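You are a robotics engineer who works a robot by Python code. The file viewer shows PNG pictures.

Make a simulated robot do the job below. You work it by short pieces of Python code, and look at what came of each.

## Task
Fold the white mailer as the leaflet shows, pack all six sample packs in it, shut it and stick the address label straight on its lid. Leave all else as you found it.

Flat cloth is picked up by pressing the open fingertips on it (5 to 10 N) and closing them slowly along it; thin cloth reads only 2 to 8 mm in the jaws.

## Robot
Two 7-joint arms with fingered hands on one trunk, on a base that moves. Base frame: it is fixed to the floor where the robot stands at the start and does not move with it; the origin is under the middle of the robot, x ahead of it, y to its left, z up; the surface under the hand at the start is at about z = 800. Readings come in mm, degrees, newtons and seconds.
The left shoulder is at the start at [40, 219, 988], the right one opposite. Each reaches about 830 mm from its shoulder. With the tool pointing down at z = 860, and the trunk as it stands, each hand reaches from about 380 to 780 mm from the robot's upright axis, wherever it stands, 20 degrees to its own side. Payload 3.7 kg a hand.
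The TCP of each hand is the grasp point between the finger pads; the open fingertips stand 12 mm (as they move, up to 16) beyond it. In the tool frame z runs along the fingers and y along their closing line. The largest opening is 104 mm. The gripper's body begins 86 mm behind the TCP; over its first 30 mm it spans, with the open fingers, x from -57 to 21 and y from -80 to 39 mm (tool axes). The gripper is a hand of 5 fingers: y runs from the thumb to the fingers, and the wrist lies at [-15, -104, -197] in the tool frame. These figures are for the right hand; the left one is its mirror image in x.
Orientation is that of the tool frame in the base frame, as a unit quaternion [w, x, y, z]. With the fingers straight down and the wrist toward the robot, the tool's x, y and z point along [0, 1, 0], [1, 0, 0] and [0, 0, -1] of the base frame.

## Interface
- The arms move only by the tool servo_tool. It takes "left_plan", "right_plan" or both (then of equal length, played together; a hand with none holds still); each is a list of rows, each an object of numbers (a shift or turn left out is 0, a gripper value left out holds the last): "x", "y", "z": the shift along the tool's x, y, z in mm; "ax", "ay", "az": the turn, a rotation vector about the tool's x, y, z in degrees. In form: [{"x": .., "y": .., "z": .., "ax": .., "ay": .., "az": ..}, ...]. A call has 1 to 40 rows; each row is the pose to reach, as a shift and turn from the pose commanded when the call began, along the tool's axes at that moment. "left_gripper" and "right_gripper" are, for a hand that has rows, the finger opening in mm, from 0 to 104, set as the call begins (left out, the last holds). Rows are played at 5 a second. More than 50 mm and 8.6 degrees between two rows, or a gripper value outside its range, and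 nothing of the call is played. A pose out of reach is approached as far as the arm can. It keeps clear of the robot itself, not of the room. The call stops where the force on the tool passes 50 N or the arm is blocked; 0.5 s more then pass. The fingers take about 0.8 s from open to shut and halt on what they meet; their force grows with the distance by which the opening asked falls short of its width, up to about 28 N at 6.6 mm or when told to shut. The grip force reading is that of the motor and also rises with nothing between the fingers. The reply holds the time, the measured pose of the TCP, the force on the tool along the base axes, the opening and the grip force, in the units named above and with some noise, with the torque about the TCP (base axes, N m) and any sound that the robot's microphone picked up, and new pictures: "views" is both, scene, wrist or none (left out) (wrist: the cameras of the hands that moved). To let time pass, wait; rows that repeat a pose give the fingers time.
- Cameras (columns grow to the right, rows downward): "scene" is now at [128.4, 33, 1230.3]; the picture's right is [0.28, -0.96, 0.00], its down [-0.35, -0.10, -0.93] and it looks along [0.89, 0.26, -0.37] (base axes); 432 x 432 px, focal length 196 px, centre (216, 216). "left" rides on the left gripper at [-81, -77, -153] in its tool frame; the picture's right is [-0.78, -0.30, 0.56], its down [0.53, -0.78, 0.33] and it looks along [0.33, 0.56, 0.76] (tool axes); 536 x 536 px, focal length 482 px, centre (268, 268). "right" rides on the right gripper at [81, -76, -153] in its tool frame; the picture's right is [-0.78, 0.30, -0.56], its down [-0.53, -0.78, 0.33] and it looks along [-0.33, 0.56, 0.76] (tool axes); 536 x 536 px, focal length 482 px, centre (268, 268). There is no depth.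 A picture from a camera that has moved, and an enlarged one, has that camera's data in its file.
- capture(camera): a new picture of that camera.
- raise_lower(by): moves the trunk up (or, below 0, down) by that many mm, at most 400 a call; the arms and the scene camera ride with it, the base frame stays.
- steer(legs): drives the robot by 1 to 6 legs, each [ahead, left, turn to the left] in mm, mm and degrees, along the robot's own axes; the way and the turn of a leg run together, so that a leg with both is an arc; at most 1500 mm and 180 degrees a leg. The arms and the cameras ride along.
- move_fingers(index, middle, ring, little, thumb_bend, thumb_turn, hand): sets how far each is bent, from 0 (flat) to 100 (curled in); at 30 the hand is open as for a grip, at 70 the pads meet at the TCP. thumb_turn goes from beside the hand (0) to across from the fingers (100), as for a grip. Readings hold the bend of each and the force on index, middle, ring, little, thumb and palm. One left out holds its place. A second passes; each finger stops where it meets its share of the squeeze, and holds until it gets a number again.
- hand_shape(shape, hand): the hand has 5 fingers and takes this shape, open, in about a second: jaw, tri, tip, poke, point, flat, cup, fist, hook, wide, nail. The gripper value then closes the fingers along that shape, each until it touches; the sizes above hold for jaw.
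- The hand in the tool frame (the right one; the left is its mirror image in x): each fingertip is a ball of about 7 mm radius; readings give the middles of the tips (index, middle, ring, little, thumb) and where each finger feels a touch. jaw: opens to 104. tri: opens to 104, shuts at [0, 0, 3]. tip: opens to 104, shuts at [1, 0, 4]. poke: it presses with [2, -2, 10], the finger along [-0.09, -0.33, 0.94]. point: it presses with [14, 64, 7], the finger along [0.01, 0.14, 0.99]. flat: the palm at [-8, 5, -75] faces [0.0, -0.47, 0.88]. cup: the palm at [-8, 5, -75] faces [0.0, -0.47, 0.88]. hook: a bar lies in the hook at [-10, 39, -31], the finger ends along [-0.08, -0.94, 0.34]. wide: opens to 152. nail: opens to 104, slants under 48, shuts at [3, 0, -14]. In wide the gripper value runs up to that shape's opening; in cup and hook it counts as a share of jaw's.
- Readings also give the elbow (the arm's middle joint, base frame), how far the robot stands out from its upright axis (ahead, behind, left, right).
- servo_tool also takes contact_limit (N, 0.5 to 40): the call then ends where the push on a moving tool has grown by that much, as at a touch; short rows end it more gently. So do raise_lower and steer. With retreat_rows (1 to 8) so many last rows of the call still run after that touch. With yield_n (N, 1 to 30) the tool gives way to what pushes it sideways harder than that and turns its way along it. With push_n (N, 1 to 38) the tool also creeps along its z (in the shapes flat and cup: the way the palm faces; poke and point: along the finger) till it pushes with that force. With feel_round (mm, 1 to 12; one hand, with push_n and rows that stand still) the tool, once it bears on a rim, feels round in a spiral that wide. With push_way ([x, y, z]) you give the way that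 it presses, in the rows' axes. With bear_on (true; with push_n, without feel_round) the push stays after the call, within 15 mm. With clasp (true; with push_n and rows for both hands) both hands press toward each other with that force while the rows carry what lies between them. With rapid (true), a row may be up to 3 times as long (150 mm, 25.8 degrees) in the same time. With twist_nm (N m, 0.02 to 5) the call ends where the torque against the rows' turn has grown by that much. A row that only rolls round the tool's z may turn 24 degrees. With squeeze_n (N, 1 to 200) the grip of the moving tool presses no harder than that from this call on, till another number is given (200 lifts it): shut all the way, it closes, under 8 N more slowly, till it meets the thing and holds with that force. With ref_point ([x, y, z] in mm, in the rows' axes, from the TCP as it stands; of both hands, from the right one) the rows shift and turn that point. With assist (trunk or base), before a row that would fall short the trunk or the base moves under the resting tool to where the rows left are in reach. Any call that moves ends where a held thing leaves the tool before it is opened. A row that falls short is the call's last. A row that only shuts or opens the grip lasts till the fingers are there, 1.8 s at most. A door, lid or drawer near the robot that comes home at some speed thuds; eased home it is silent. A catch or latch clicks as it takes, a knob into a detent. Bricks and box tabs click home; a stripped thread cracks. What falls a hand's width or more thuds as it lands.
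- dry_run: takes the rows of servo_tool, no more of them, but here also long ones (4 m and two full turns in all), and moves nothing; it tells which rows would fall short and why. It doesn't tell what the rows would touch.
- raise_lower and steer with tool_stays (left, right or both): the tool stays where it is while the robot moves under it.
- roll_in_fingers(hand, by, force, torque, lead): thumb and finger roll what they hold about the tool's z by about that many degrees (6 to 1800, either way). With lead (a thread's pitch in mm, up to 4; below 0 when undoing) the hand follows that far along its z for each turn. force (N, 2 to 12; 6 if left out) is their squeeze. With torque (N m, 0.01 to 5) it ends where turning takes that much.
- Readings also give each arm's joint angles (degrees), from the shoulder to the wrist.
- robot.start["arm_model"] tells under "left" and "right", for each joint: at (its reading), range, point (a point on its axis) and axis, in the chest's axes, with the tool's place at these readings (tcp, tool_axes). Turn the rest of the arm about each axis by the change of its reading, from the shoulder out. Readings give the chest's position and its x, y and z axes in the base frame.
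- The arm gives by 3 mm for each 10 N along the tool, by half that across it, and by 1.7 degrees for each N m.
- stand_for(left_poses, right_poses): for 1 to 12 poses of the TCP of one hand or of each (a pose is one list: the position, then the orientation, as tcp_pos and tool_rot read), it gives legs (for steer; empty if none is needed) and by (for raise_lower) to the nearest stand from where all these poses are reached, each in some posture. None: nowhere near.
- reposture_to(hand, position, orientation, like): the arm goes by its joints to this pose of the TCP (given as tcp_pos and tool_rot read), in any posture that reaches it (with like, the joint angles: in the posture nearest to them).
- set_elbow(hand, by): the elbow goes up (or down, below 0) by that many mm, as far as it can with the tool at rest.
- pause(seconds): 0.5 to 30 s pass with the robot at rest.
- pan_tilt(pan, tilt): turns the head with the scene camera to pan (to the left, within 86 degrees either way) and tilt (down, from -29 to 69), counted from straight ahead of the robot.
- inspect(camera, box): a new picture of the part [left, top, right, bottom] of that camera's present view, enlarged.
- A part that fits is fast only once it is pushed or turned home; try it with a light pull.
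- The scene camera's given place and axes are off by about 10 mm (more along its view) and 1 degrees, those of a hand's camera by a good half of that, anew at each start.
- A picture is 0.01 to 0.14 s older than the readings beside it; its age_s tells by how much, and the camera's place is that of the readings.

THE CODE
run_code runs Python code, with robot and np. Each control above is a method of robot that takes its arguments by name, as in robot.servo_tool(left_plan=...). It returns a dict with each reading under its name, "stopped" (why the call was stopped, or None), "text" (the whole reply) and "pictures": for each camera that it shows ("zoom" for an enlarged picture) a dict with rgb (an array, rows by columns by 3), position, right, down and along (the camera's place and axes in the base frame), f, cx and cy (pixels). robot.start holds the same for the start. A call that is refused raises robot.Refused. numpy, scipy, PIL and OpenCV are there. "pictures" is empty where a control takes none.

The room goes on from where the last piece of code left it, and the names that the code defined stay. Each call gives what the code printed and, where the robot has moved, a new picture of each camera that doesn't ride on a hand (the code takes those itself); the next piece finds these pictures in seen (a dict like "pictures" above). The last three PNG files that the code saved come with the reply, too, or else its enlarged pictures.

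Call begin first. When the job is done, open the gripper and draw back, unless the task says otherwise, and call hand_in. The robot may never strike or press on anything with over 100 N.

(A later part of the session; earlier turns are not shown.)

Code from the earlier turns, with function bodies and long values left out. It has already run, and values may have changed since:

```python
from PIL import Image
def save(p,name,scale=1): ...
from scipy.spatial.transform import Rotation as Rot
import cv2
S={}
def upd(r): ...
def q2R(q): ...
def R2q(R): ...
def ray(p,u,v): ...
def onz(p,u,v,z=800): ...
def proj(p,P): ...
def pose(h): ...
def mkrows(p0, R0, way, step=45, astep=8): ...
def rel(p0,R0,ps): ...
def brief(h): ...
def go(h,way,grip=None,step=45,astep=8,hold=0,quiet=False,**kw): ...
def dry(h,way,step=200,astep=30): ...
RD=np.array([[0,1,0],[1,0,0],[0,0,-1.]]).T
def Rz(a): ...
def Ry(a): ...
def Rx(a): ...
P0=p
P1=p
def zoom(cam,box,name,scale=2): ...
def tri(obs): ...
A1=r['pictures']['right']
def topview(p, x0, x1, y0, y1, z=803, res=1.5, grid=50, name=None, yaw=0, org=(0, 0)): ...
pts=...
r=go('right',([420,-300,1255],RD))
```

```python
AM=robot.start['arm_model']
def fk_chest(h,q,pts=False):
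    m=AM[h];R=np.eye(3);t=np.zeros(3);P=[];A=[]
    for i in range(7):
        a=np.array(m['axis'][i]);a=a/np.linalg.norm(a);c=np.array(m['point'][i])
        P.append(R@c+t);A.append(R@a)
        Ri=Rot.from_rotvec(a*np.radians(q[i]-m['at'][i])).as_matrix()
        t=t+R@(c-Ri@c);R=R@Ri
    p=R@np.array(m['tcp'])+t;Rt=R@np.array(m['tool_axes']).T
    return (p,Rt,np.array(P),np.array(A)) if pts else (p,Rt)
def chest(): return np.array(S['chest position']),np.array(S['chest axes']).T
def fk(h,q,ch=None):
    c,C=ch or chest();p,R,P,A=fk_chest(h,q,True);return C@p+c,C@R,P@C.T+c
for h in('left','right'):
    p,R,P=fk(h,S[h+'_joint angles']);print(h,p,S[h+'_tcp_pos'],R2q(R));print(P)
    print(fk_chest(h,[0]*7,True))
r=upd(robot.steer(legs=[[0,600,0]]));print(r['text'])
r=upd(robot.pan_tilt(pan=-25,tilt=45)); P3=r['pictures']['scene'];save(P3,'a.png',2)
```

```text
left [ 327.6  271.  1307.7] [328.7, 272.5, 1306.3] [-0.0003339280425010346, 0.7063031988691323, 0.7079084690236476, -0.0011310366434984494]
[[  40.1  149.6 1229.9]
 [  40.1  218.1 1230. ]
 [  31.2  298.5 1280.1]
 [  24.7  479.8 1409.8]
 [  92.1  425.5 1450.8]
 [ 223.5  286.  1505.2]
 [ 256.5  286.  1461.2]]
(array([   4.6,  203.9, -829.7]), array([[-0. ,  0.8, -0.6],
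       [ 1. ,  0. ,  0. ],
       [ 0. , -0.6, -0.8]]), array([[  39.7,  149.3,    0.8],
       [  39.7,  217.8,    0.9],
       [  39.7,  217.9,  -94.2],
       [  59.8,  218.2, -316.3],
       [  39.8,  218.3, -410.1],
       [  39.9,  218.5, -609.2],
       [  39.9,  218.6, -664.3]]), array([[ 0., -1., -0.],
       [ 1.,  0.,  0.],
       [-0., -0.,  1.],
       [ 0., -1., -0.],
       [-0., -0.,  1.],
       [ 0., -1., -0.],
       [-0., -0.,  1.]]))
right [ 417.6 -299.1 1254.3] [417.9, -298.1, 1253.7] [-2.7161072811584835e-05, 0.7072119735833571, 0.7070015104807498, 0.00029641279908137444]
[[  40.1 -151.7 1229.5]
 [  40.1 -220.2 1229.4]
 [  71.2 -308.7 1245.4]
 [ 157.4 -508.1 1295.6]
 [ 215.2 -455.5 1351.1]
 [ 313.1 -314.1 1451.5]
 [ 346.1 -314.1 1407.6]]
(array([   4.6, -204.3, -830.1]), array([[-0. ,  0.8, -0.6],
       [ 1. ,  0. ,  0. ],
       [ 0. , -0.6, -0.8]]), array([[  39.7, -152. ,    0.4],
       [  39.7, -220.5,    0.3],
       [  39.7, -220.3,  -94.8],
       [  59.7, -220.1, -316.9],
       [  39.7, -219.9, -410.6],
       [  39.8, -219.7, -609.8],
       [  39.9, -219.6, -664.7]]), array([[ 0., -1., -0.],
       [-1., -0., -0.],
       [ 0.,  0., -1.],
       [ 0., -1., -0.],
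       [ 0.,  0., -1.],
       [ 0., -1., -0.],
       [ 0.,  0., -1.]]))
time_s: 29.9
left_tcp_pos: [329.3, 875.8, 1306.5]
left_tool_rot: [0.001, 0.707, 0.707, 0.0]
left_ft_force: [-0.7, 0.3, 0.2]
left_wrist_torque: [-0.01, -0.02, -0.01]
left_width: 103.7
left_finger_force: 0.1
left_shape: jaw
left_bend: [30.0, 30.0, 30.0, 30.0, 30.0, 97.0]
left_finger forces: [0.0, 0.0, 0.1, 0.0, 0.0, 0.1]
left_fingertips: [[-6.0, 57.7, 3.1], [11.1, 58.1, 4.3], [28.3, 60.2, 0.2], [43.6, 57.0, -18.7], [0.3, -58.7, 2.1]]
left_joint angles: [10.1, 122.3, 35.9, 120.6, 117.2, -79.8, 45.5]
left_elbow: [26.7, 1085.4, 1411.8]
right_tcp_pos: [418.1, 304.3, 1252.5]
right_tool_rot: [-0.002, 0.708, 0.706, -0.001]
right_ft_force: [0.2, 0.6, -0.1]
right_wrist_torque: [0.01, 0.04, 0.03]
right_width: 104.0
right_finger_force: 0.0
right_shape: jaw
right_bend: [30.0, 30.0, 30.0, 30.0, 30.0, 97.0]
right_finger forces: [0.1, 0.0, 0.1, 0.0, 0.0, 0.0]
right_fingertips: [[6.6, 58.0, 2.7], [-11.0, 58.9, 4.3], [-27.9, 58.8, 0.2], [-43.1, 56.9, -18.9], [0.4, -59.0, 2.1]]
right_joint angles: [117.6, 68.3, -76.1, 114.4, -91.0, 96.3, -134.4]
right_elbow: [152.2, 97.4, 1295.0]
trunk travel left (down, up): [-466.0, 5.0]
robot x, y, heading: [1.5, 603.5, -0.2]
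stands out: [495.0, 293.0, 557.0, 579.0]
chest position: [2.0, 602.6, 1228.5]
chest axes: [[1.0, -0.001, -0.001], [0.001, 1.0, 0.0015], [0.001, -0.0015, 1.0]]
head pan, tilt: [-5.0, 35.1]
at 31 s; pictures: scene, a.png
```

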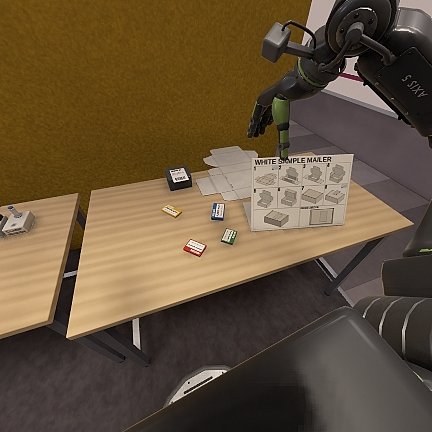

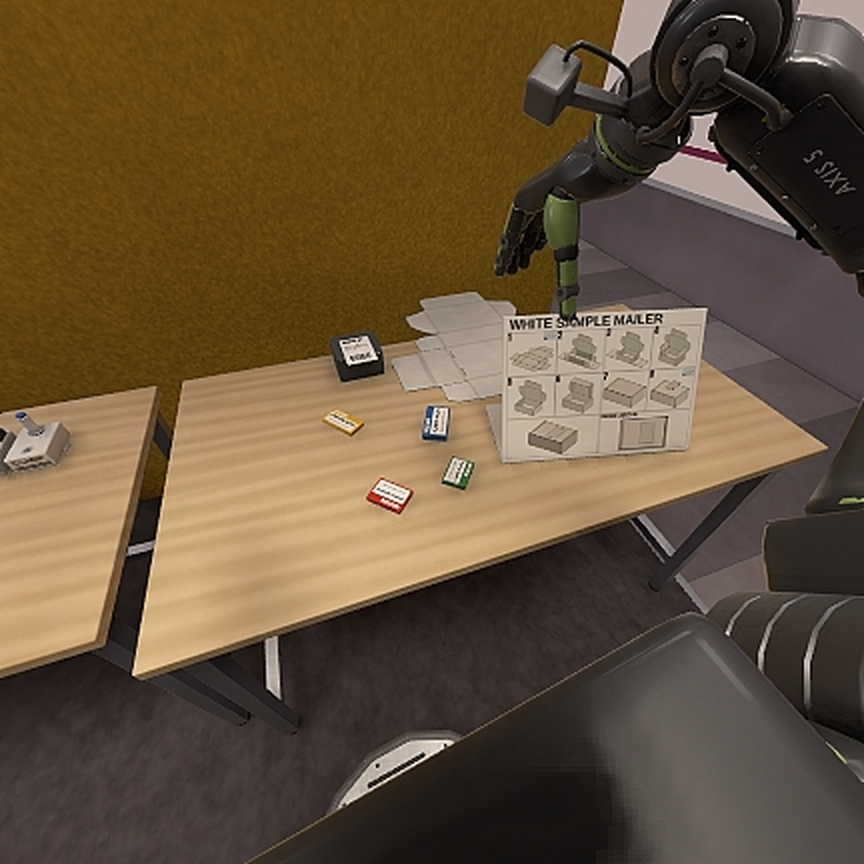

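```python
zoom('scene',[155,155,205,205],'a.png')
way=([640,480,1130],Rz(-50)@RD)
print(dry('right',way)['text'])
r=go('right',way)
r=robot.capture(camera='right'); A2=r['pictures']['right']; save(A2,'b.png',2)
print(S['right_joint angles'])
```

```text
every row is in reach
right fingertips at the last pose, as now bent (base frame): [[681.0, 438.0, 1127.0], [669.0, 427.0, 1126.0], [656.0, 416.0, 1130.0], [643.0, 408.0, 1149.0], [601.0, 524.0, 1128.0]]
right t=33.0 p=[637.5, 484.2, 1127.7] q=[0.001, 0.94, 0.341, -0.002] F=[0.1, 0.6, -0.7] w=104.0 gf=0.1 stop=None
[101.9, 10.3, -92.5, 58.5, -117.1, 99.7, -86.7]
at 33 s; pictures: scene, a.png, b.png
```

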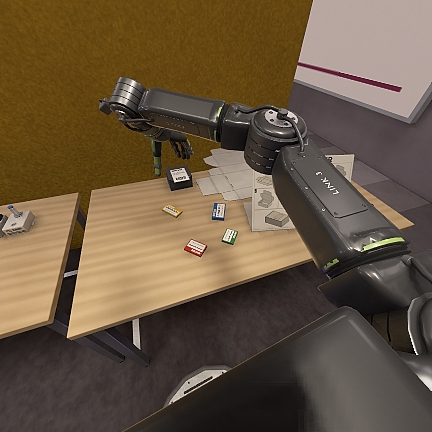

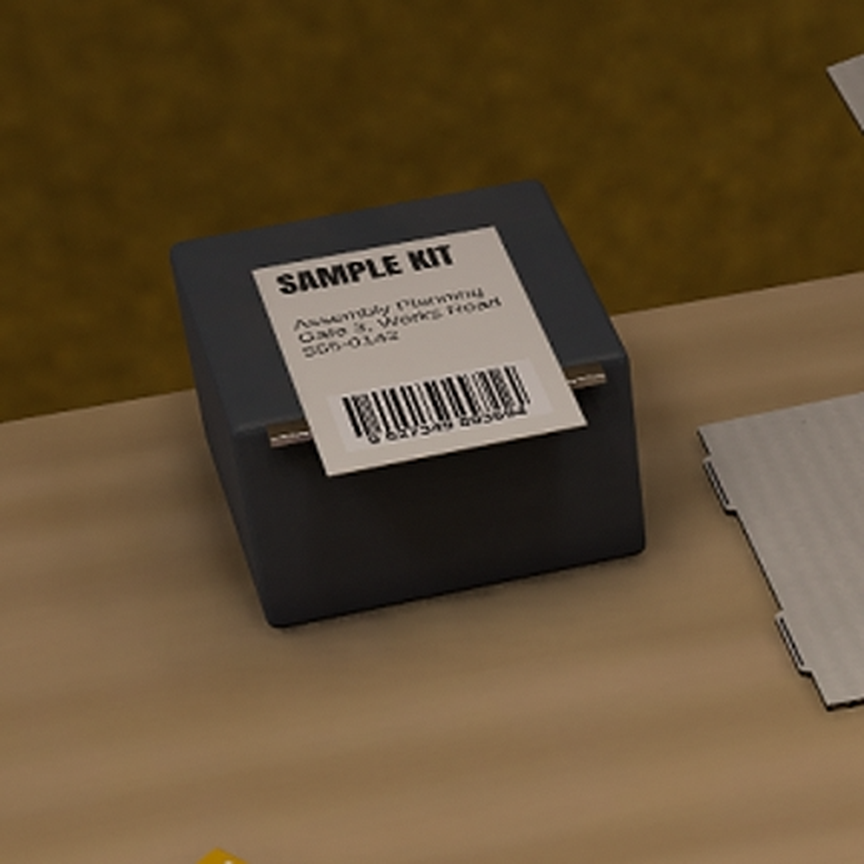

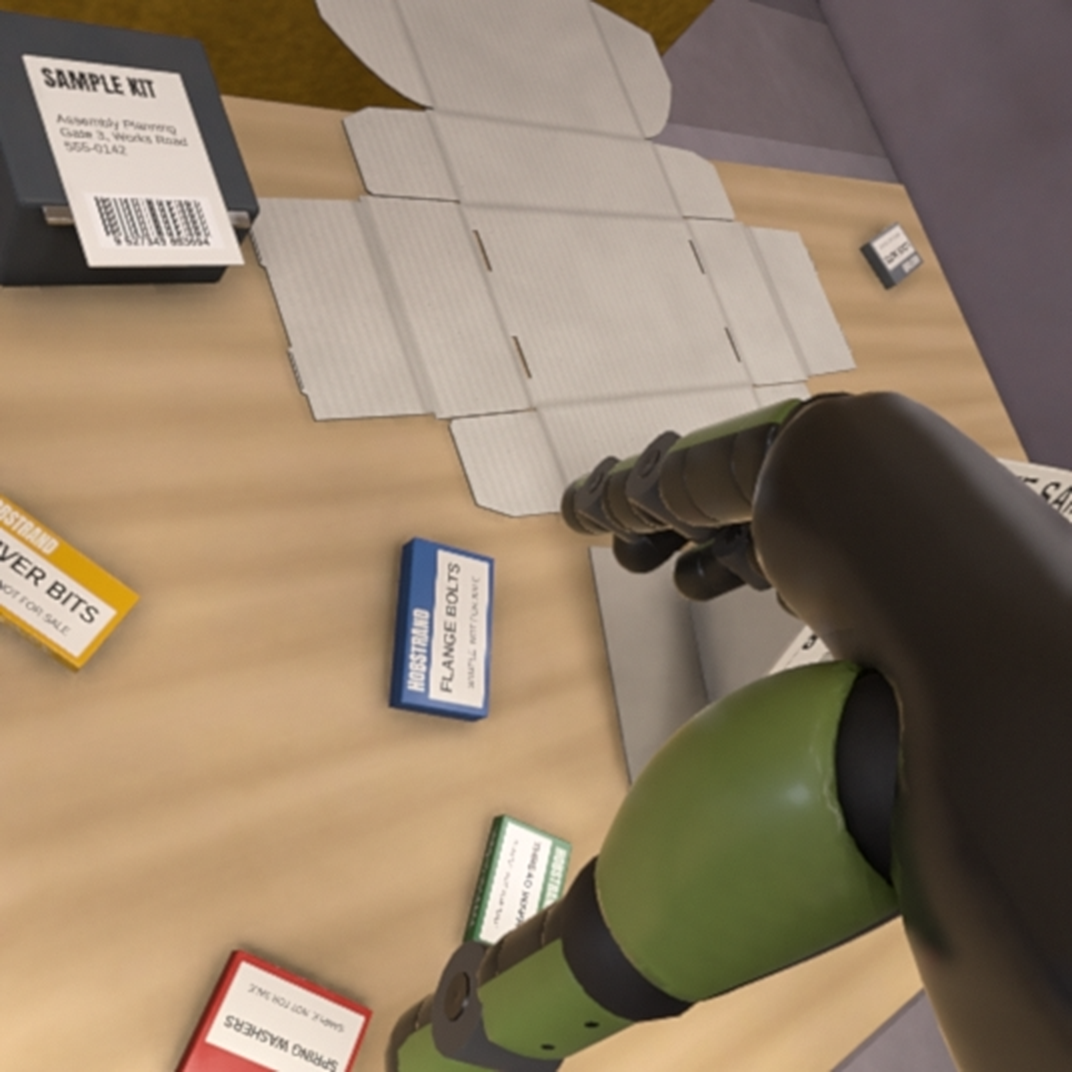

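```python
way=([640,480,1130],Rz(-90)@Ry(-12)@RD)
print(dry('right',way)['text'])
r=go('right',way)
r=robot.capture(camera='right'); A3=r['pictures']['right']; save(A3,'b.png',2)
print(S['right_joint angles'])
```

```text
right hand would fall short: row 2 (row 2: the arm is stretched; short by 1.0 mm and 9.0 degrees; no clear posture reaches the last pose from here; it does with the base 100.0 mm ahead and 0.0 to the left; it does with the tool turned by [21.0, -21.0, 4.0] degrees about the base axes; with assist the robot looks for a place from which the rows are in reach)
right fingertips at the last pose, as now bent (base frame): [[648.0, 417.0, 1141.0], [631.0, 416.0, 1141.0], [614.0, 417.0, 1144.0], [599.0, 423.0, 1163.0], [641.0, 532.0, 1118.0]]
right t=34.8 p=[640.2, 476.8, 1131.0] q=[0.081, 0.994, 0.076, 0.0] F=[0.2, 0.0, 0.5] w=104.0 gf=0.1 stop=None
[98.5, -20.0, -107.5, 2.6, -115.8, 105.2, -85.9]
at 35 s; pictures: scene, b.png
```

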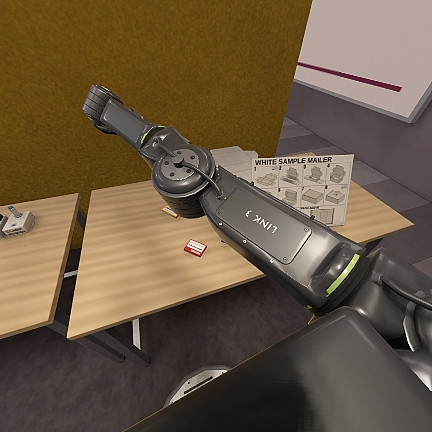

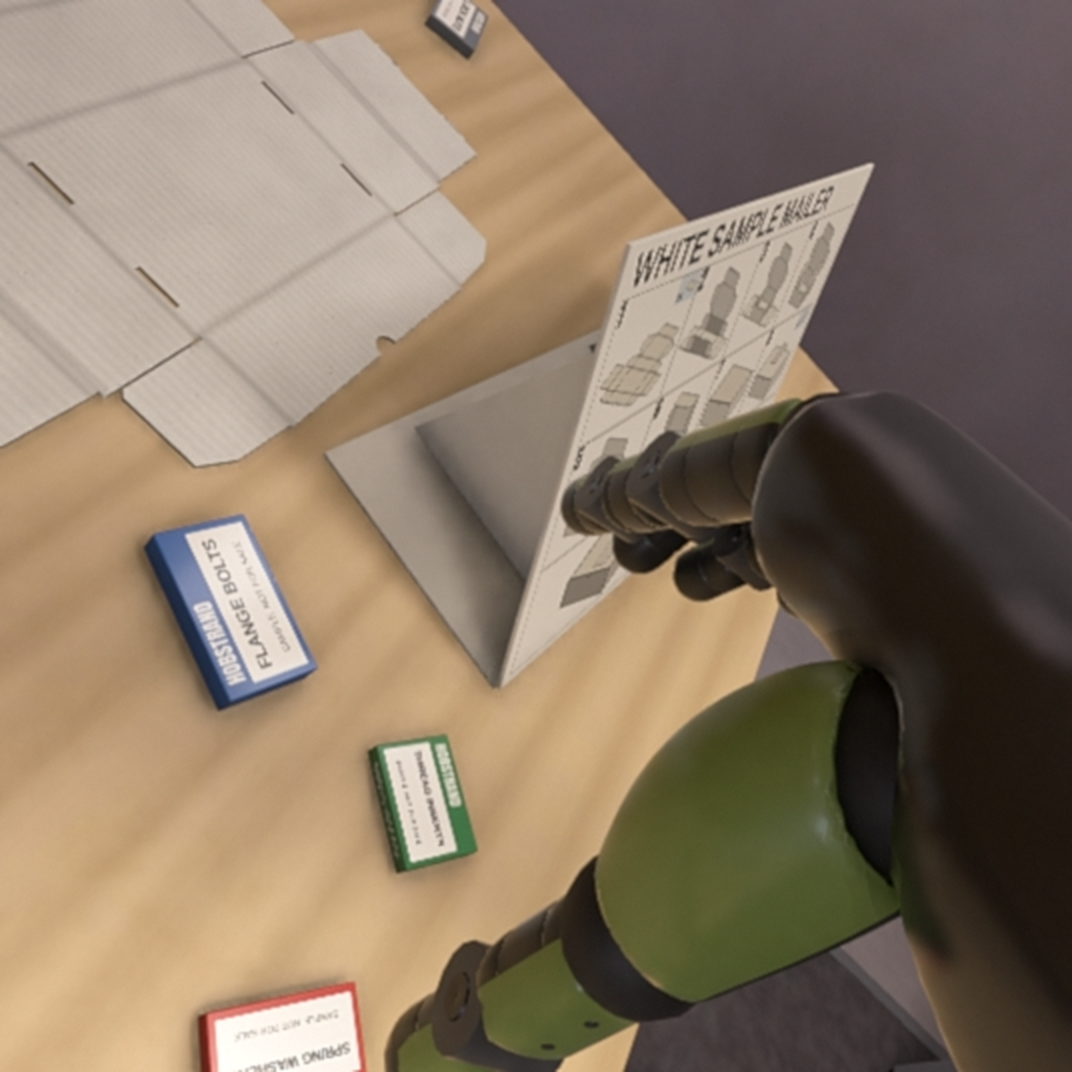

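```python
r=go('right',([450,350,1200],RD))
print(S['right_joint angles'])
# fine look at the pictures for correspondences
def crop(p,u,v,w=40,s=6):
    im=Image.fromarray(p['rgb']).crop((int(u-w),int(v-w),int(u+w),int(v+w))).resize((2*w*s,2*w*s),Image.BICUBIC);return im
c={'bFL':[(A1,159,379),(A2,537,408),(A3,199,338)],
'bBL':[(A1,356,297),(A2,459,201)],
'bBR':[(A1,525,571),(A2,683,217),(A3,244,58)],
'bFR':[(A1,359,691),(A2,752,386),(A3,395,214)],
'endL1':[(A1,28,155),(A2,315,420)],
'endR1':[(A1,496,884),(A2,856,368),(A3,475,153)],
'endR2':[(A1,628,756),(A2,802,232),(A3,362,30)],
'earFLout':[(A1,92,284),(A2,449,420),(A3,121,391)],
'earFL':[(A1,4,313),(A2,478,504),(A3,194,466)],
'fwL':[(A1,49,431),(A3,293,426)],
'fwR':[(A1,263,757),(A3,461,287)],
'earFR':[(A1,347,838),(A3,486,240)],
'bwL':[(A1,438,273),(A2,433,108)],
'earBL':[(A1,305,208),(A2,368,192)],
'earBL2':[(A1,362,190),(A2,343,121)],
'dust2':[(A1,455,173),(A2,320,15)],
}
for k,o in c.items(): print(k,tri([(p,u/2,v/2) for p,u,v in o]))
print('leaflet TL',tri([(A3,629/2,242/2),(P0,150.5,167),(P1,138.5,145),(P3,251.5,156.5)]))
print('leaflet TR',tri([(A3,873/2,164/2),(P0,285,186),(P1,300.5,158.5),(P3,353.5,154.5)]))
print('foot',onz(A3,326/2,455/2,802),onz(A3,499/2,687/2,802))
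print('table corners',onz(P3,67,338),onz(P3,92,191),onz(P3,414,224),onz(P0,374,312))
```

```text
right t=38.6 p=[449.1, 345.1, 1199.9] q=[0.003, 0.705, 0.709, 0.002] F=[0.6, 0.0, 0.6] w=104.1 gf=0.0 stop=None
[124.3, 64.1, -96.1, 117.6, -95.2, 82.6, -126.5]
bFL (array([805.8, 136.2, 793.5]), [6.2, 2.4, 3.9])
bBL (array([975.5, 118.5, 792.7]), [3.3, 3.6])
bBR (array([ 947.7, -126.7,  794.7]), [4.7, 2.0, 3.1])
bFR (array([ 781.6, -110.8,  794.7]), [5.7, 2.4, 2.6])
endL1 (array([832.8, 302.7, 790.6]), [4.4, 4.8])
endR1 (array([ 773.4, -279.1,  794.7]), [5.6, 2.3, 1.8])
endR2 (array([ 920.7, -291.3,  798.7]), [4.5, 1.7, 2.4])
earFLout (array([810.9, 210.5, 792.5]), [5.5, 2.2, 3.9])
earFL (array([752.4, 217.5, 791.9]), [6.8, 2.6, 3.9])
fwL (array([729. , 141.5, 792.9]), [6.3, 5.6])
fwR (array([ 705.2, -101.3,  795.9]), [5.6, 4.1])
earFR (array([ 714.5, -178.2,  797.8]), [4.8, 3.4])
bwL (array([1054.9,  102.9,  792.5]), [2.7, 3.2])
earBL (array([985.4, 194.3, 792.7]), [3.5, 4.2])
earBL2 (array([1041.9,  188.2,  791.5]), [2.8, 3.5])
dust2 (array([1132.1,  166.9,  791.6]), [3.2, 4.2])
leaflet TL (array([ 664.9,  149.8, 1060.4]), [11.6, 2.0, 1.7, 1.5])
leaflet TR (array([ 526.1, -228. , 1061.3]), [1.8, 3.4, 0.5, 2.6])
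foot [694.4 153.6 802. ] [516.6 210.8 802. ]
table corners [415.9 878.1 800. ] [1110.4  801.5  800. ] [ 266.1 -457.8  800. ] [ 277.7 -471.7  800. ]
at 39 s; pictures: scene
```

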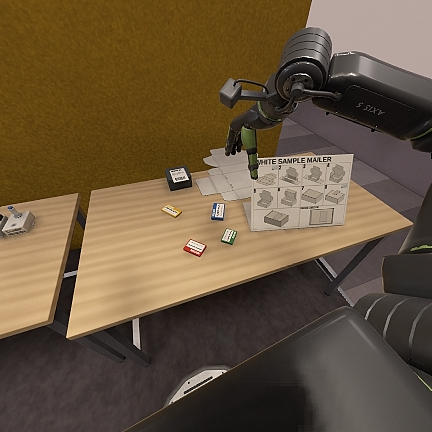

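```python
from scipy.optimize import least_squares
LIM=np.array(AM['left']['range'])
# fast FK with zero-config screws
SC={}
for h in('left','right'):
    p,R,P,A=fk_chest(h,[0]*7,True);SC[h]=(p,R,P,A)
def rod(a,t):
    K=np.array([[0,-a[2],a[1]],[a[2],0,-a[0]],[-a[1],a[0],0]]);return np.eye(3)+np.sin(t)*K+(1-np.cos(t))*K@K
def fkf(h,q):
    p0,R0,P0_,A0=SC[h];R=np.eye(3);t=np.zeros(3);P=np.zeros((7,3));A=np.zeros((7,3))
    for i in range(7):
        P[i]=R@P0_[i]+t;A[i]=R@A0[i];Ri=rod(A0[i],np.radians(q[i]));t=t+R@(P0_[i]-Ri@P0_[i]);R=R@Ri
    return R@p0+t,R@R0,P,A
def ik(h,p,R,q0,ch=None,it=80,qpref=None):
    c,C=ch or chest();pt=C.T@(np.array(p,float)-c);Rt=C.T@R;q=np.array(q0,float)
    mid=LIM.mean(1);half=(LIM[:,1]-LIM[:,0])/2
    for k in range(it):
        pp,RR,P,A=fkf(h,q);e=np.r_[(pt-pp)/300,Rot.from_matrix(Rt@RR.T).as_rotvec()]
        J=np.vstack([np.cross(A,pp-P).T/300,A.T])
        Ji=J.T@np.linalg.inv(J@J.T+1e-3*np.eye(6))
        u=(q-mid)/half;g=-u**5*0.25
        dq=Ji@e+((np.eye(7)-Ji@J)@g if k<it-15 else 0)
        n=np.abs(dq).max()
        if n>.3:dq*=.3/n
        q=np.clip(q+np.degrees(dq),LIM[:,0],LIM[:,1])
    pp,RR,P,A=fkf(h,q)
    err=np.linalg.norm(pt-pp)+300*np.linalg.norm(Rot.from_matrix(Rt@RR.T).as_rotvec())
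    return q,err,float(np.min(np.minimum(q-LIM[:,0],LIM[:,1]-q))),C@P[3]+c
def iks(h,p,R,ch=None,n=20,seed=0):
    rng=np.random.default_rng(seed);out=[]
    for i in range(n):
        q,e,m,el=ik(h,p,R,rng.uniform(LIM[:,0],LIM[:,1])*.7,ch)
        if e<3 and not any(np.abs(q-o[0]).max()<20 for o in out): out.append((q,m,el))
    return sorted(out,key=lambda o:-o[1])
for z in(988,1100,1200):
  ch=(np.array([0,0,z]),np.eye(3))
  for yaw in (0,45,90):
    print('chest',z,'yaw',yaw)
    for o in iks('right',[500,-150,830],Rz(yaw)@RD,ch,n=14): print('  ',o)
```

```text
chest 988 yaw 0
   (array([ 102.5,   45.1,  -97.6,  115. , -117. ,   75.6, -105.5]), 29.03646245306109, array([ 272.5, -431.3, 1036.9]))
   (array([  65. ,   36.9,  -50.9,  115. ,   45.4, -101.3,   56.2]), 13.719349562239813, array([ 283.5, -398.3,  888.4]))
   (array([-52. , 143.5,  50.1, 115. ,  71.8, -54.6,  84. ]), 3.4655848174051016, array([ 255.7, -396.9, 1140.7]))
   (array([ -51. ,  144.3,   48.7,  115. , -107.8,   53.5,  -95.5]), 2.714944381161814, array([ 254.7, -393.7, 1145.7]))
   (array([ 41.5, -23. ,   5.9, 114.9, 153.9, 114.9, 163.9]), 0.0, array([248.5, -98.2, 782.3]))
chest 988 yaw 45
   (array([ 73.3,  48.4, -60.4, 106.1,  78.1, -72.6,   8.6]), 37.89682532600702, array([ 256.5, -446.3,  933.2]))
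   (array([-52.1, 136.8,  46.1, 106.1, 109.3, -32.1,   5.4]), 10.24854088182235, array([ 238.3, -427.5, 1125. ]))
   (array([  47.5,   20.1,  -14.7,  106.3,   51.1, -107.2,   -7.3]), 7.807621968550706, array([ 273.7, -324.5,  800. ]))
   (array([  91.2,   52.1,  -84.3,  106.1,  -93.8,   59.8, -169.5]), 2.539805196753605, array([ 250.1, -458.6,  994.5]))
   (array([  47.5,   19.8,  -14.5,  106.1, -129. ,  107.3,  172. ]), 0.0, array([ 274. , -322.8,  799.6]))
chest 988 yaw 90
   (array([ 92.3,  44.4, -86.3,  84.7, -60.1,  71.8, 127.1]), 43.18257294147131, array([ 280.1, -428.1,  998.9]))
   (array([ 78.3,  41.7, -64.3,  84.7, 107.2, -82.3, -48.3]), 32.742114376978634, array([ 285.1, -418. ,  946.1]))
   (array([-56.9, 145.4,  42.8,  84.7, -19.9,  53.8, 103.4]), 1.647797739823801, array([ 272.7, -389.8, 1122.6]))
   (array([-66. , 139.5,  59.4,  84.7, 143.8, -58.5, -65.9]), 0.0, array([ 274.3, -413.6, 1081.5]))
chest 1100 yaw 0
   (array([ 63.1,  43.2, -71.2, 113.8,  38.4, -82.1,  66.3]), 30.23914276088624, array([ 260.4, -423.8,  995.5]))
   (array([  85.7,   44.6,  -99. ,  113.7, -134.7,   70.4, -100.3]), 29.332295100041563, array([ 278.5, -429.1, 1079. ]))
   (array([ 34.4,  23.5, -31.6, 113.8,  18.6, -98.2,  37.3]), 16.762285715765586, array([ 220.4, -337.2,  866.3]))
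   (array([ 24.3, -23. ,   6.3, 113.7, 159. ,  97. , 165.4]), 0.0, array([178.2, -98.2, 841.7]))
   (array([ -65.9,  147. ,   44.2,  113.7, -129.3,   50.2,  -79.7]), 0.0, array([ 295.2, -381.7, 1198.9]))
chest 1100 yaw 45
   (array([ 51.1,  44.9, -51.3, 104.9,  64.2, -67.6,   2.8]), 39.08247439624549, array([ 230.8, -433.3,  961.7]))
   (array([ 33. ,  23. , -18.1, 104.9,  47. , -91.2, -13.4]), 23.827995207623744, array([ 216.1, -338.7,  863.9]))
   (array([  32.1,   19.8,  -14.9,  104.9, -135.6,   93.7,  164.1]), 7.941597057054167, array([ 215.4, -323. ,  856.1]))
   (array([  88.5,   51.1, -101.8,  104.9, -102.8,   41.5, -166.2]), 5.844398332966335, array([ 253.8, -455.1, 1090.5]))
chest 1100 yaw 90
   (array([ 73.8,  43.3, -78.3,  83.5, -71.2,  66.9, 122.5]), 48.05628703687759, array([ 275.4, -423.7, 1035.9]))
   (array([ 62.3,  40. , -59.5,  83.5,  97.6, -76.6, -55.1]), 38.350990932827955, array([ 269.3, -411. ,  990.8]))
chest 1200 yaw 0
   (array([ 44. ,  38.7, -63.8, 106. ,  23.4, -74.4,  61.4]), 37.98198706479583, array([ 225.8, -404.5, 1020. ]))
   (array([ 20.2,  17.4, -26.7, 106. ,   7.2, -83.1,  29.9]), 31.872507568030557, array([ 161.8, -306.5,  919.7]))
   (array([  71.6,   41.8,  -99.8,  106. , -148.6,   63.8,  -96.9]), 15.37622595263008, array([ 275.6, -417. , 1118.2]))
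   (array([ 14.1, -23. ,   9.1, 106. , 162.5,  79. , 165.3]), 0.0, array([130.1, -99.1, 920.8]))
chest 1200 yaw 45
   (array([ 54.3,  46.9, -73.1,  97.3,  62.3, -46.3,   4.6]), 46.660371114377185, array([ 230.4, -438.9, 1070.2]))
   (array([ 30.6,  33.8, -35.9,  97.3,  51.5, -66.5, -11. ]), 46.66002162267763, array([ 191.2, -387.1,  976. ]))
   (array([ 22.4,  18.4, -15.7,  97.3,  40.4, -79.7, -24.4]), 35.263025806889004, array([ 172.6, -315.3,  927.6]))
   (array([  22. ,   17.3,  -14.5,   97.3, -140.5,   80.6,  154.6]), 17.375450706584303, array([ 172. , -309.5,  925.4]))
   (array([  86.8,   44.5, -118.8,   97.3, -112.5,   23.9, -157.5]), 14.518680693018524, array([ 277.4, -430.2, 1177.2]))
chest 1200 yaw 90
   (array([ 60. ,  38.8, -72.9,  75.5, -78.1,  63.1, 114.3]), 51.88173773607316, array([ 267.2, -404.1, 1075.7]))
   (array([ 49.6,  34.6, -53.9,  75.6,  89.2, -73.1, -64.6]), 41.87269726215504, array([ 253.2, -387.2, 1034.1]))
   (array([ 39.8,  25.4, -31.7,  75.6,  73.1, -86.4, -66.7]), 28.55044372739428, array([ 239.2, -346.9,  987.6]))
at 39 s; pictures: none, as the robot has not moved
```

```python
def home(h,p,R,like=(55,45,-60,105,60,-65,5)):
    q,e,m,el=ik(h,p,R,like); 
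    r=upd(robot.reposture_to(hand=h,position=[float(x) for x in p],orientation=R2q(R),like=[float(x) for x in q]))
    print(brief(h),S[h+'_joint angles']); return r
home('right',[450,430,1150],Rz(40)@RD)
home('left',[450,800,1150],Rz(-40)@RD)
r=robot.capture(camera='right'); save(r['pictures']['right'],'a.png')
r=robot.capture(camera='left'); save(r['pictures']['left'],'b.png')
```

```text
right t=43.9 p=[449.9, 429.5, 1150.0] q=[-0.001, 0.422, 0.907, 0.001] F=[0.6, -0.8, -1.0] w=104.1 gf=0.0 stop=None [95.7, 59.1, -73.2, 115.5, 90.9, -72.8, 18.6]
left t=48.0 p=[448.9, 799.6, 1149.5] q=[0.0, 0.906, 0.423, 0.002] F=[0.3, -0.1, 0.7] w=103.7 gf=0.1 stop=None [88.1, 61.4, -65.0, 115.9, 89.7, -75.5, 15.4]
at 48 s; pictures: scene, a.png, b.png
```

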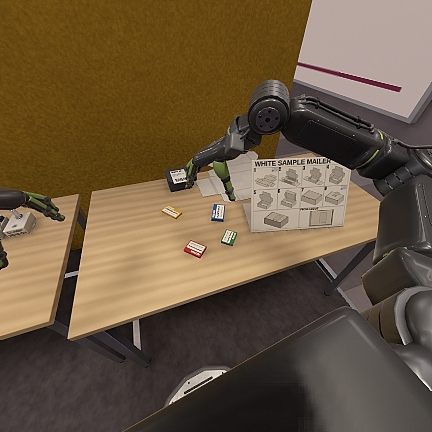

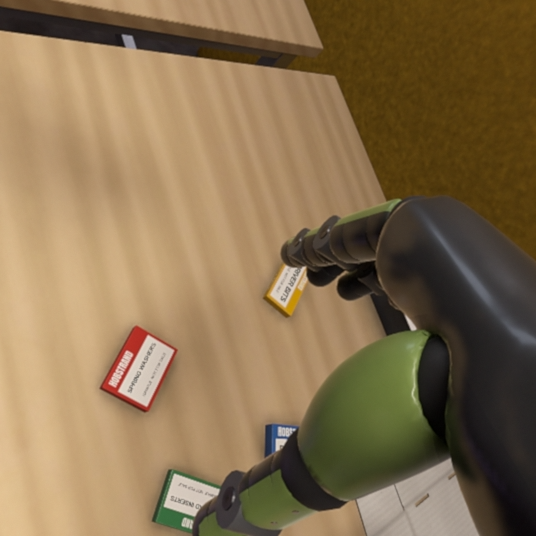

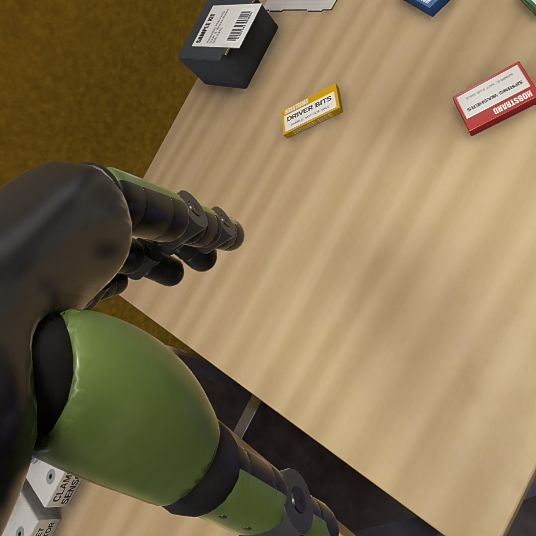

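```python
CAM0={}
for h in('left','right'):
    r=upd(robot.pause(seconds=.5));p=robot.capture(camera=h)['pictures'][h];tp,tR=pose(h)
    CAM0[h]=(tR.T@(np.array(p['position'])-tp),tR.T@np.array([p['right'],p['down'],p['along']]).T)
    print(h,CAM0[h][0],np.round(CAM0[h][1],3).tolist())
def viewpose(h,T,R,dist,px=None):
    px=px or ((170,190) if h=='right' else (366,190))
    c,C=CAM0[h];d=C@np.array([(px[0]-268)/482,(px[1]-268)/482,1]);d/=np.linalg.norm(d)
    return np.array(T,float)-R@(c+d*dist)
def ok(h,way):
    r=dry(h,way); t=r['text']
    if 'every row is in reach' not in t: print('NO:',t.split('\n')[0][:400]); return False
    return True
def cgo(h,way,**kw):
    if ok(h,way): return go(h,way,**kw)
    raise RuntimeError('not reachable')
CAL={'left':[],'right':[],'scene':[]}
cgo('left',([380,950,1200],Rz(-30)@RD))
T=[640,380,815]
for yaw,tx,ty,dist in [(0,0,0,480),(-30,0,0,450),(30,0,10,470),(0,0,25,520),(-25,15,20,450),(10,-15,-10,430),(-15,10,-10,520)]:
    R=Rz(yaw)@Rx(tx)@Ry(ty)@RD;p=viewpose('right',T,R,dist)
    print(p,ok('right',(p,R)),(p+R@np.array([-15,-104,-197])))
```

```text
left [ -81.1  -75.7 -153.8] [[-0.775, 0.538, 0.331], [-0.3, -0.775, 0.556], [0.556, 0.331, 0.762]]
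right [  81.6  -76.6 -152.5] [[-0.776, -0.535, -0.334], [0.296, -0.776, 0.556], [-0.557, 0.332, 0.761]]
left t=50.9 p=[379.5, 952.4, 1195.2] q=[0.0, 0.866, 0.5, -0.001] F=[0.3, 0.1, 0.1] w=103.7 gf=0.0 stop=None
[ 427.8  340.2 1043.7] True [ 323.8  325.2 1240.7]
[ 450.7  440.3 1019.9] True [ 353.1  479.3 1216.9]
[ 517.7  262.5 1068.2] True [ 466.1  215.4 1280.2]
[ 536.   343.7 1150.9] True [ 525.   328.7 1373.4]
[ 492.6  329.6 1054.1] True [ 434.8  277.6 1263.4]
[431.6 340.6 975.7] True [ 291.6  347.4 1149.5]
NO: right hand would fall short: row 2 (row 2: joint 4 at its end (1 is at the shoulder); short by 69.0 mm and 23.0 degrees; the last pose is in reach with the trunk moved by -200.0 mm; with assist the robot looks for a place from which the rows are in reach)
[ 352.7  381.2 1020.9] False [ 209.   372.8 1191.6]
at 51 s; pictures: scene
```

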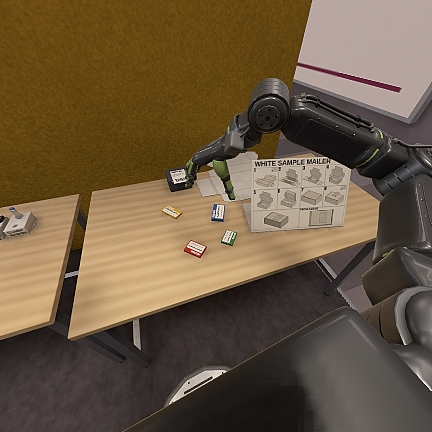

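```python
def snap(h):
    upd(robot.pause(seconds=.6));p=robot.capture(camera=h)['pictures'][h];return p
for yaw,tx,ty,dist in [(0,0,0,480),(-30,0,0,450),(30,0,10,490),(0,0,25,520),(-25,15,20,450),(10,-15,-10,430),(45,-15,0,450)]:
    R=Rz(yaw)@Rx(tx)@Ry(ty)@RD;p=viewpose('right',T,R,dist)
    if p[1]<290: p[1]=290
    if ok('right',(p,R)):
        go('right',(p,R),quiet=True);CAL['right'].append(snap('right'))
cgo('right',([350,300,1250],Rz(20)@RD))
cgo('right',([330,130,1250],Rz(0)@RD))
for yaw,tx,ty,dist in [(-40,0,0,480),(-70,0,0,450),(-60,0,20,490),(-20,0,15,480),(-50,20,0,450),(-40,-15,10,430),(-85,-10,-10,480)]:
    R=Rz(yaw)@Rx(tx)@Ry(ty)@RD;p=viewpose('left',T,R,dist);print(p)
    if ok('left',(p,R)):
        go('left',(p,R),quiet=True);CAL['left'].append(snap('left'))
cgo('left',([380,950,1200],Rz(-30)@RD))
def sheet(ps,name,cols=4,s=1):
    ims=[p['rgb'] if isinstance(p,dict) else p for p in ps];h=max(i.shape[0] for i in ims);w=max(i.shape[1] for i in ims);rows=(len(ims)+cols-1)//cols
    im=np.zeros((rows*h,min(cols,len(ims))*w,3),np.uint8)
    for i,a in enumerate(ims): im[i//cols*h:i//cols*h+a.shape[0],i%cols*w:i%cols*w+a.shape[1]]=a
    save(im,name,s)
sheet(CAL['right'],'a.png',s=.75);sheet(CAL['left'],'b.png',s=.75)
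```

```text
right t=70.3 p=[347.5, 300.1, 1251.5] q=[0.0, 0.573, 0.819, -0.005] F=[-1.9, -0.5, -0.4] w=104.1 gf=0.1 stop=None
right t=72.3 p=[334.0, 133.0, 1248.9] q=[-0.002, 0.706, 0.708, 0.002] F=[-0.3, -0.4, 0.3] w=104.1 gf=0.0 stop=None
[ 503.5  547.8 1042.9]
[ 614.2  577.5 1019. ]
[ 612.3  507.9 1111.4]
NO: left hand would fall short: row 1 (row 1: the arm is stretched; short by 37.0 mm and 7.0 degrees; no clear posture reaches the last pose from here; it does with the base 100.0 mm ahead and 0.0 to the left; it does with the tool turned by [-8.0, -28.0, -7.0] degrees about the base axes; with assist the robot looks for a place from which the rows are in reach)
[ 516.6  468.4 1090.1]
[ 492.8  510.3 1021.6]
[ 591.4  550.8 1012.9]
[690.8 634.2 992.6]
NO: left hand would fall short: row 1, 2 (row 1: the arm is stretched; short by 8.0 mm and 2.0 degrees; no clear posture reaches the last pose from here; it does with the base 200.0 mm ahead and 0.0 to the left; with assist the robot looks for a place from which the rows are in reach)
left t=89.1 p=[376.6, 950.8, 1198.1] q=[0.001, 0.866, 0.5, 0.0] F=[0.2, 0.7, 0.2] w=103.7 gf=0.1 stop=None
at 89 s; pictures: scene, a.png, b.png
```

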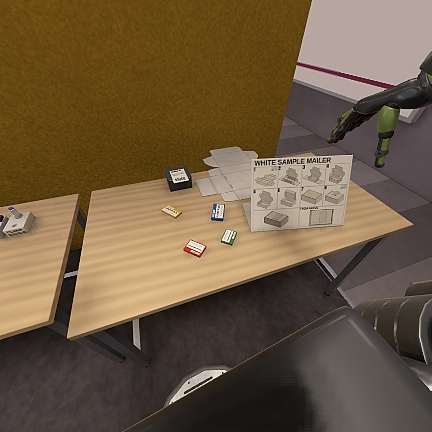

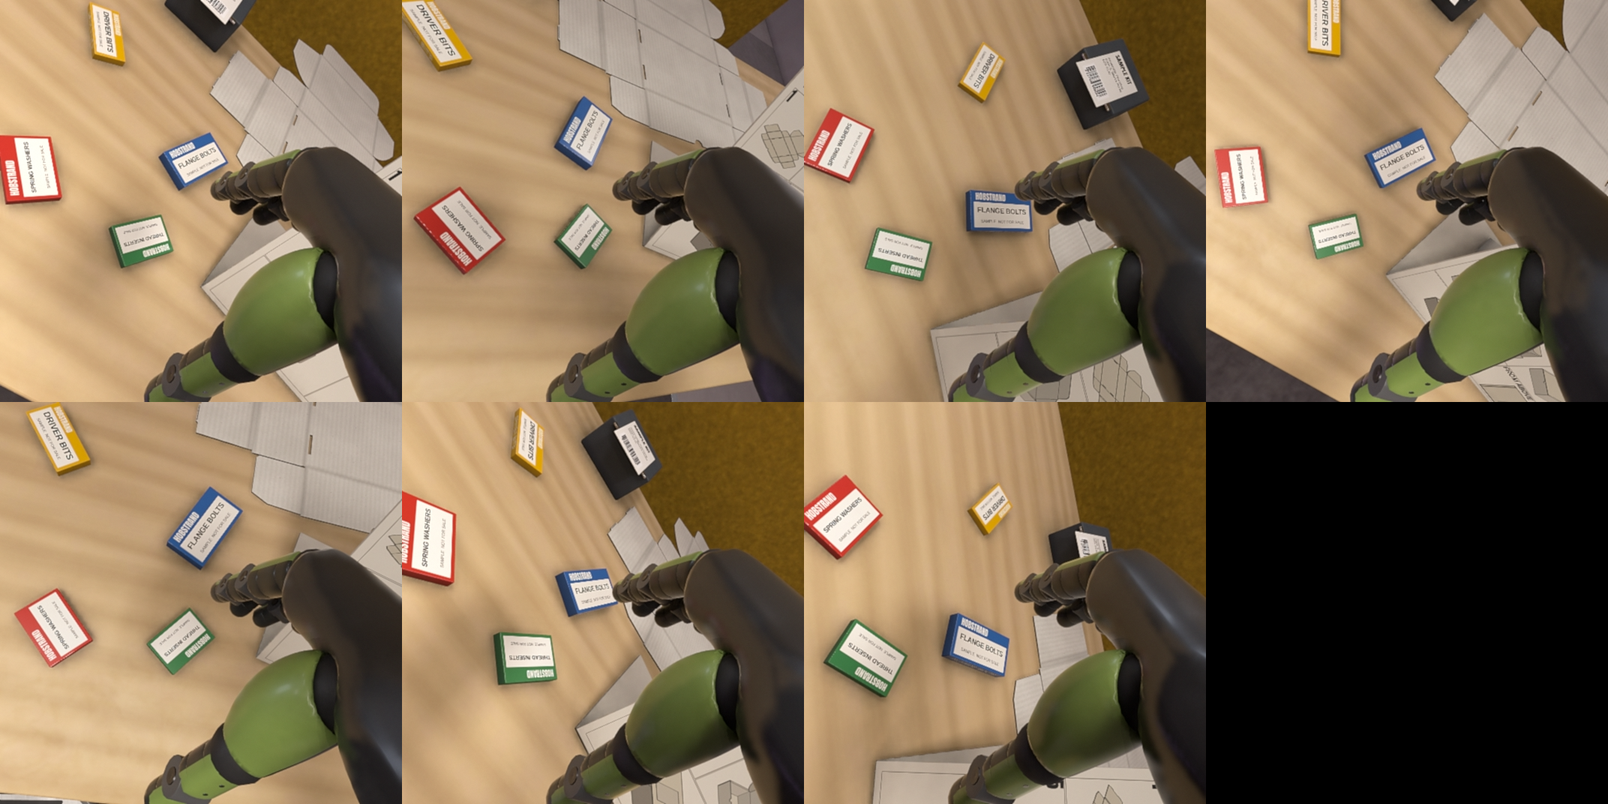

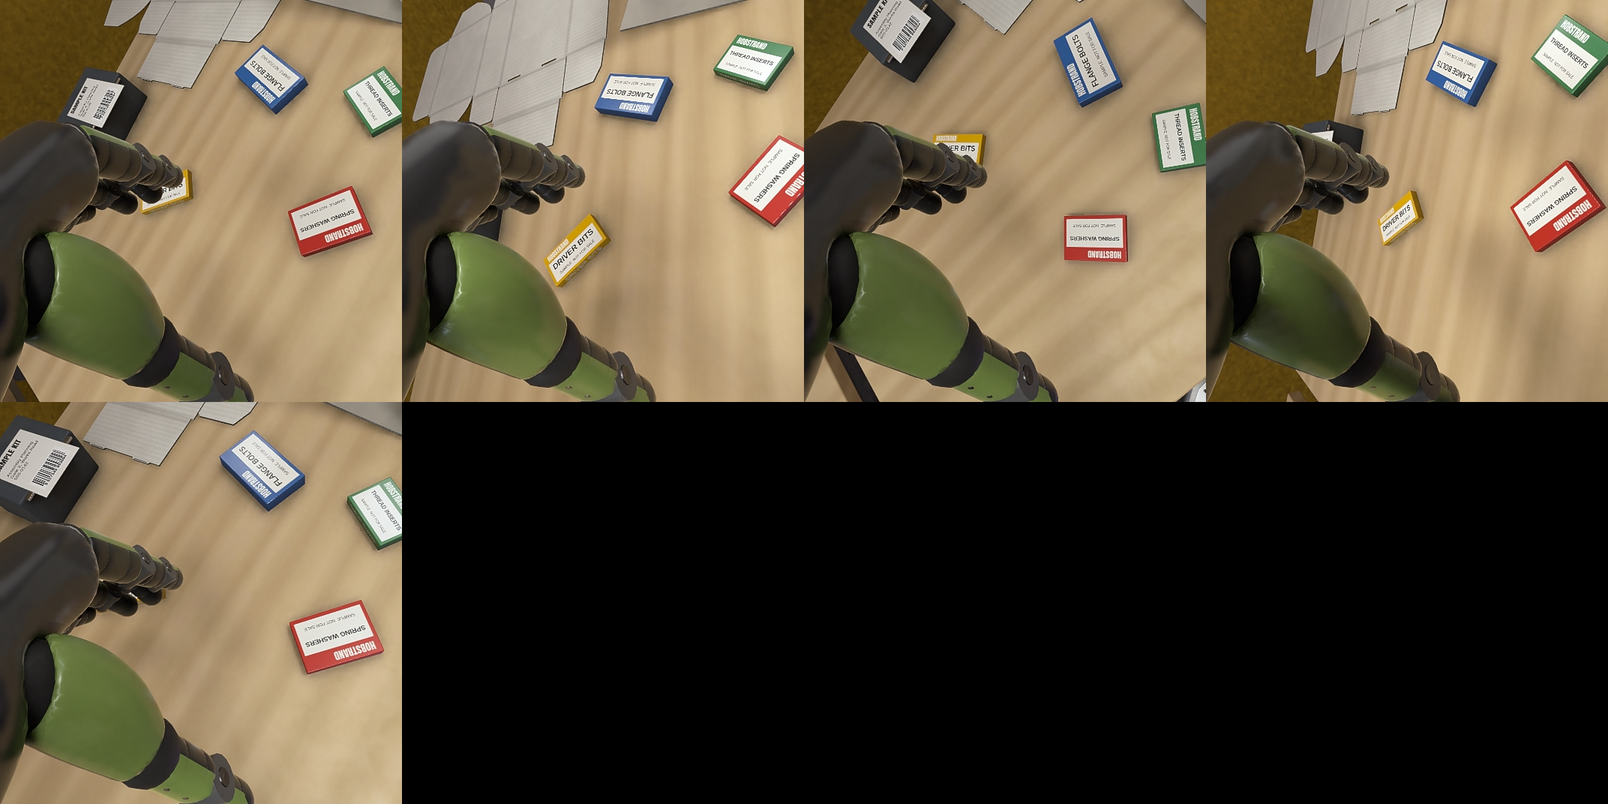

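```python
PK0=dict(red=[563,452],green=[555,298],blue=[706,280],yel=[805,470])
SCZ=[]
for pan,tilt in [(-25,45),(10,60),(-50,30),(-10,25)]:
    p=upd(robot.pan_tilt(pan=pan,tilt=tilt))['pictures']['scene']
    uv=np.array([proj(p,v+[815]) for v in PK0.values()]);c=(uv.max(0)+uv.min(0))/2;w=(uv.max(0)-uv.min(0)).max()/2+25
    z=robot.inspect(camera='scene',box=[int(c[0]-w),int(c[1]-w),int(c[0]+w),int(c[1]+w)])['pictures']['zoom'];SCZ.append(z)
print({k:v for k,v in z.items() if k!='rgb'},z['rgb'].shape)
CAL['scene']=SCZ
allv=[(c,p) for c in('right','left','scene') for p in CAL[c]]
tiles=[]
for k,(x,y) in PK0.items():
    for c,p in allv: tiles.append(topview(p,x-70,x+70,y-70,y+70,z=812,res=.9,grid=0))
sheet(tiles,'a.png',cols=len(allv))
```

```text
{'position': array([ 130.9,  585.1, 1468.3]), 'right': array([-0.2, -1. , -0. ]), 'down': array([-0.4,  0.1, -0.9]), 'along': array([ 0.9, -0.2, -0.4]), 'f': 777.9, 'cx': 103.0, 'cy': -142.7, 'age_s': 0.022} (432, 432, 3)
at 95 s; pictures: scene
```

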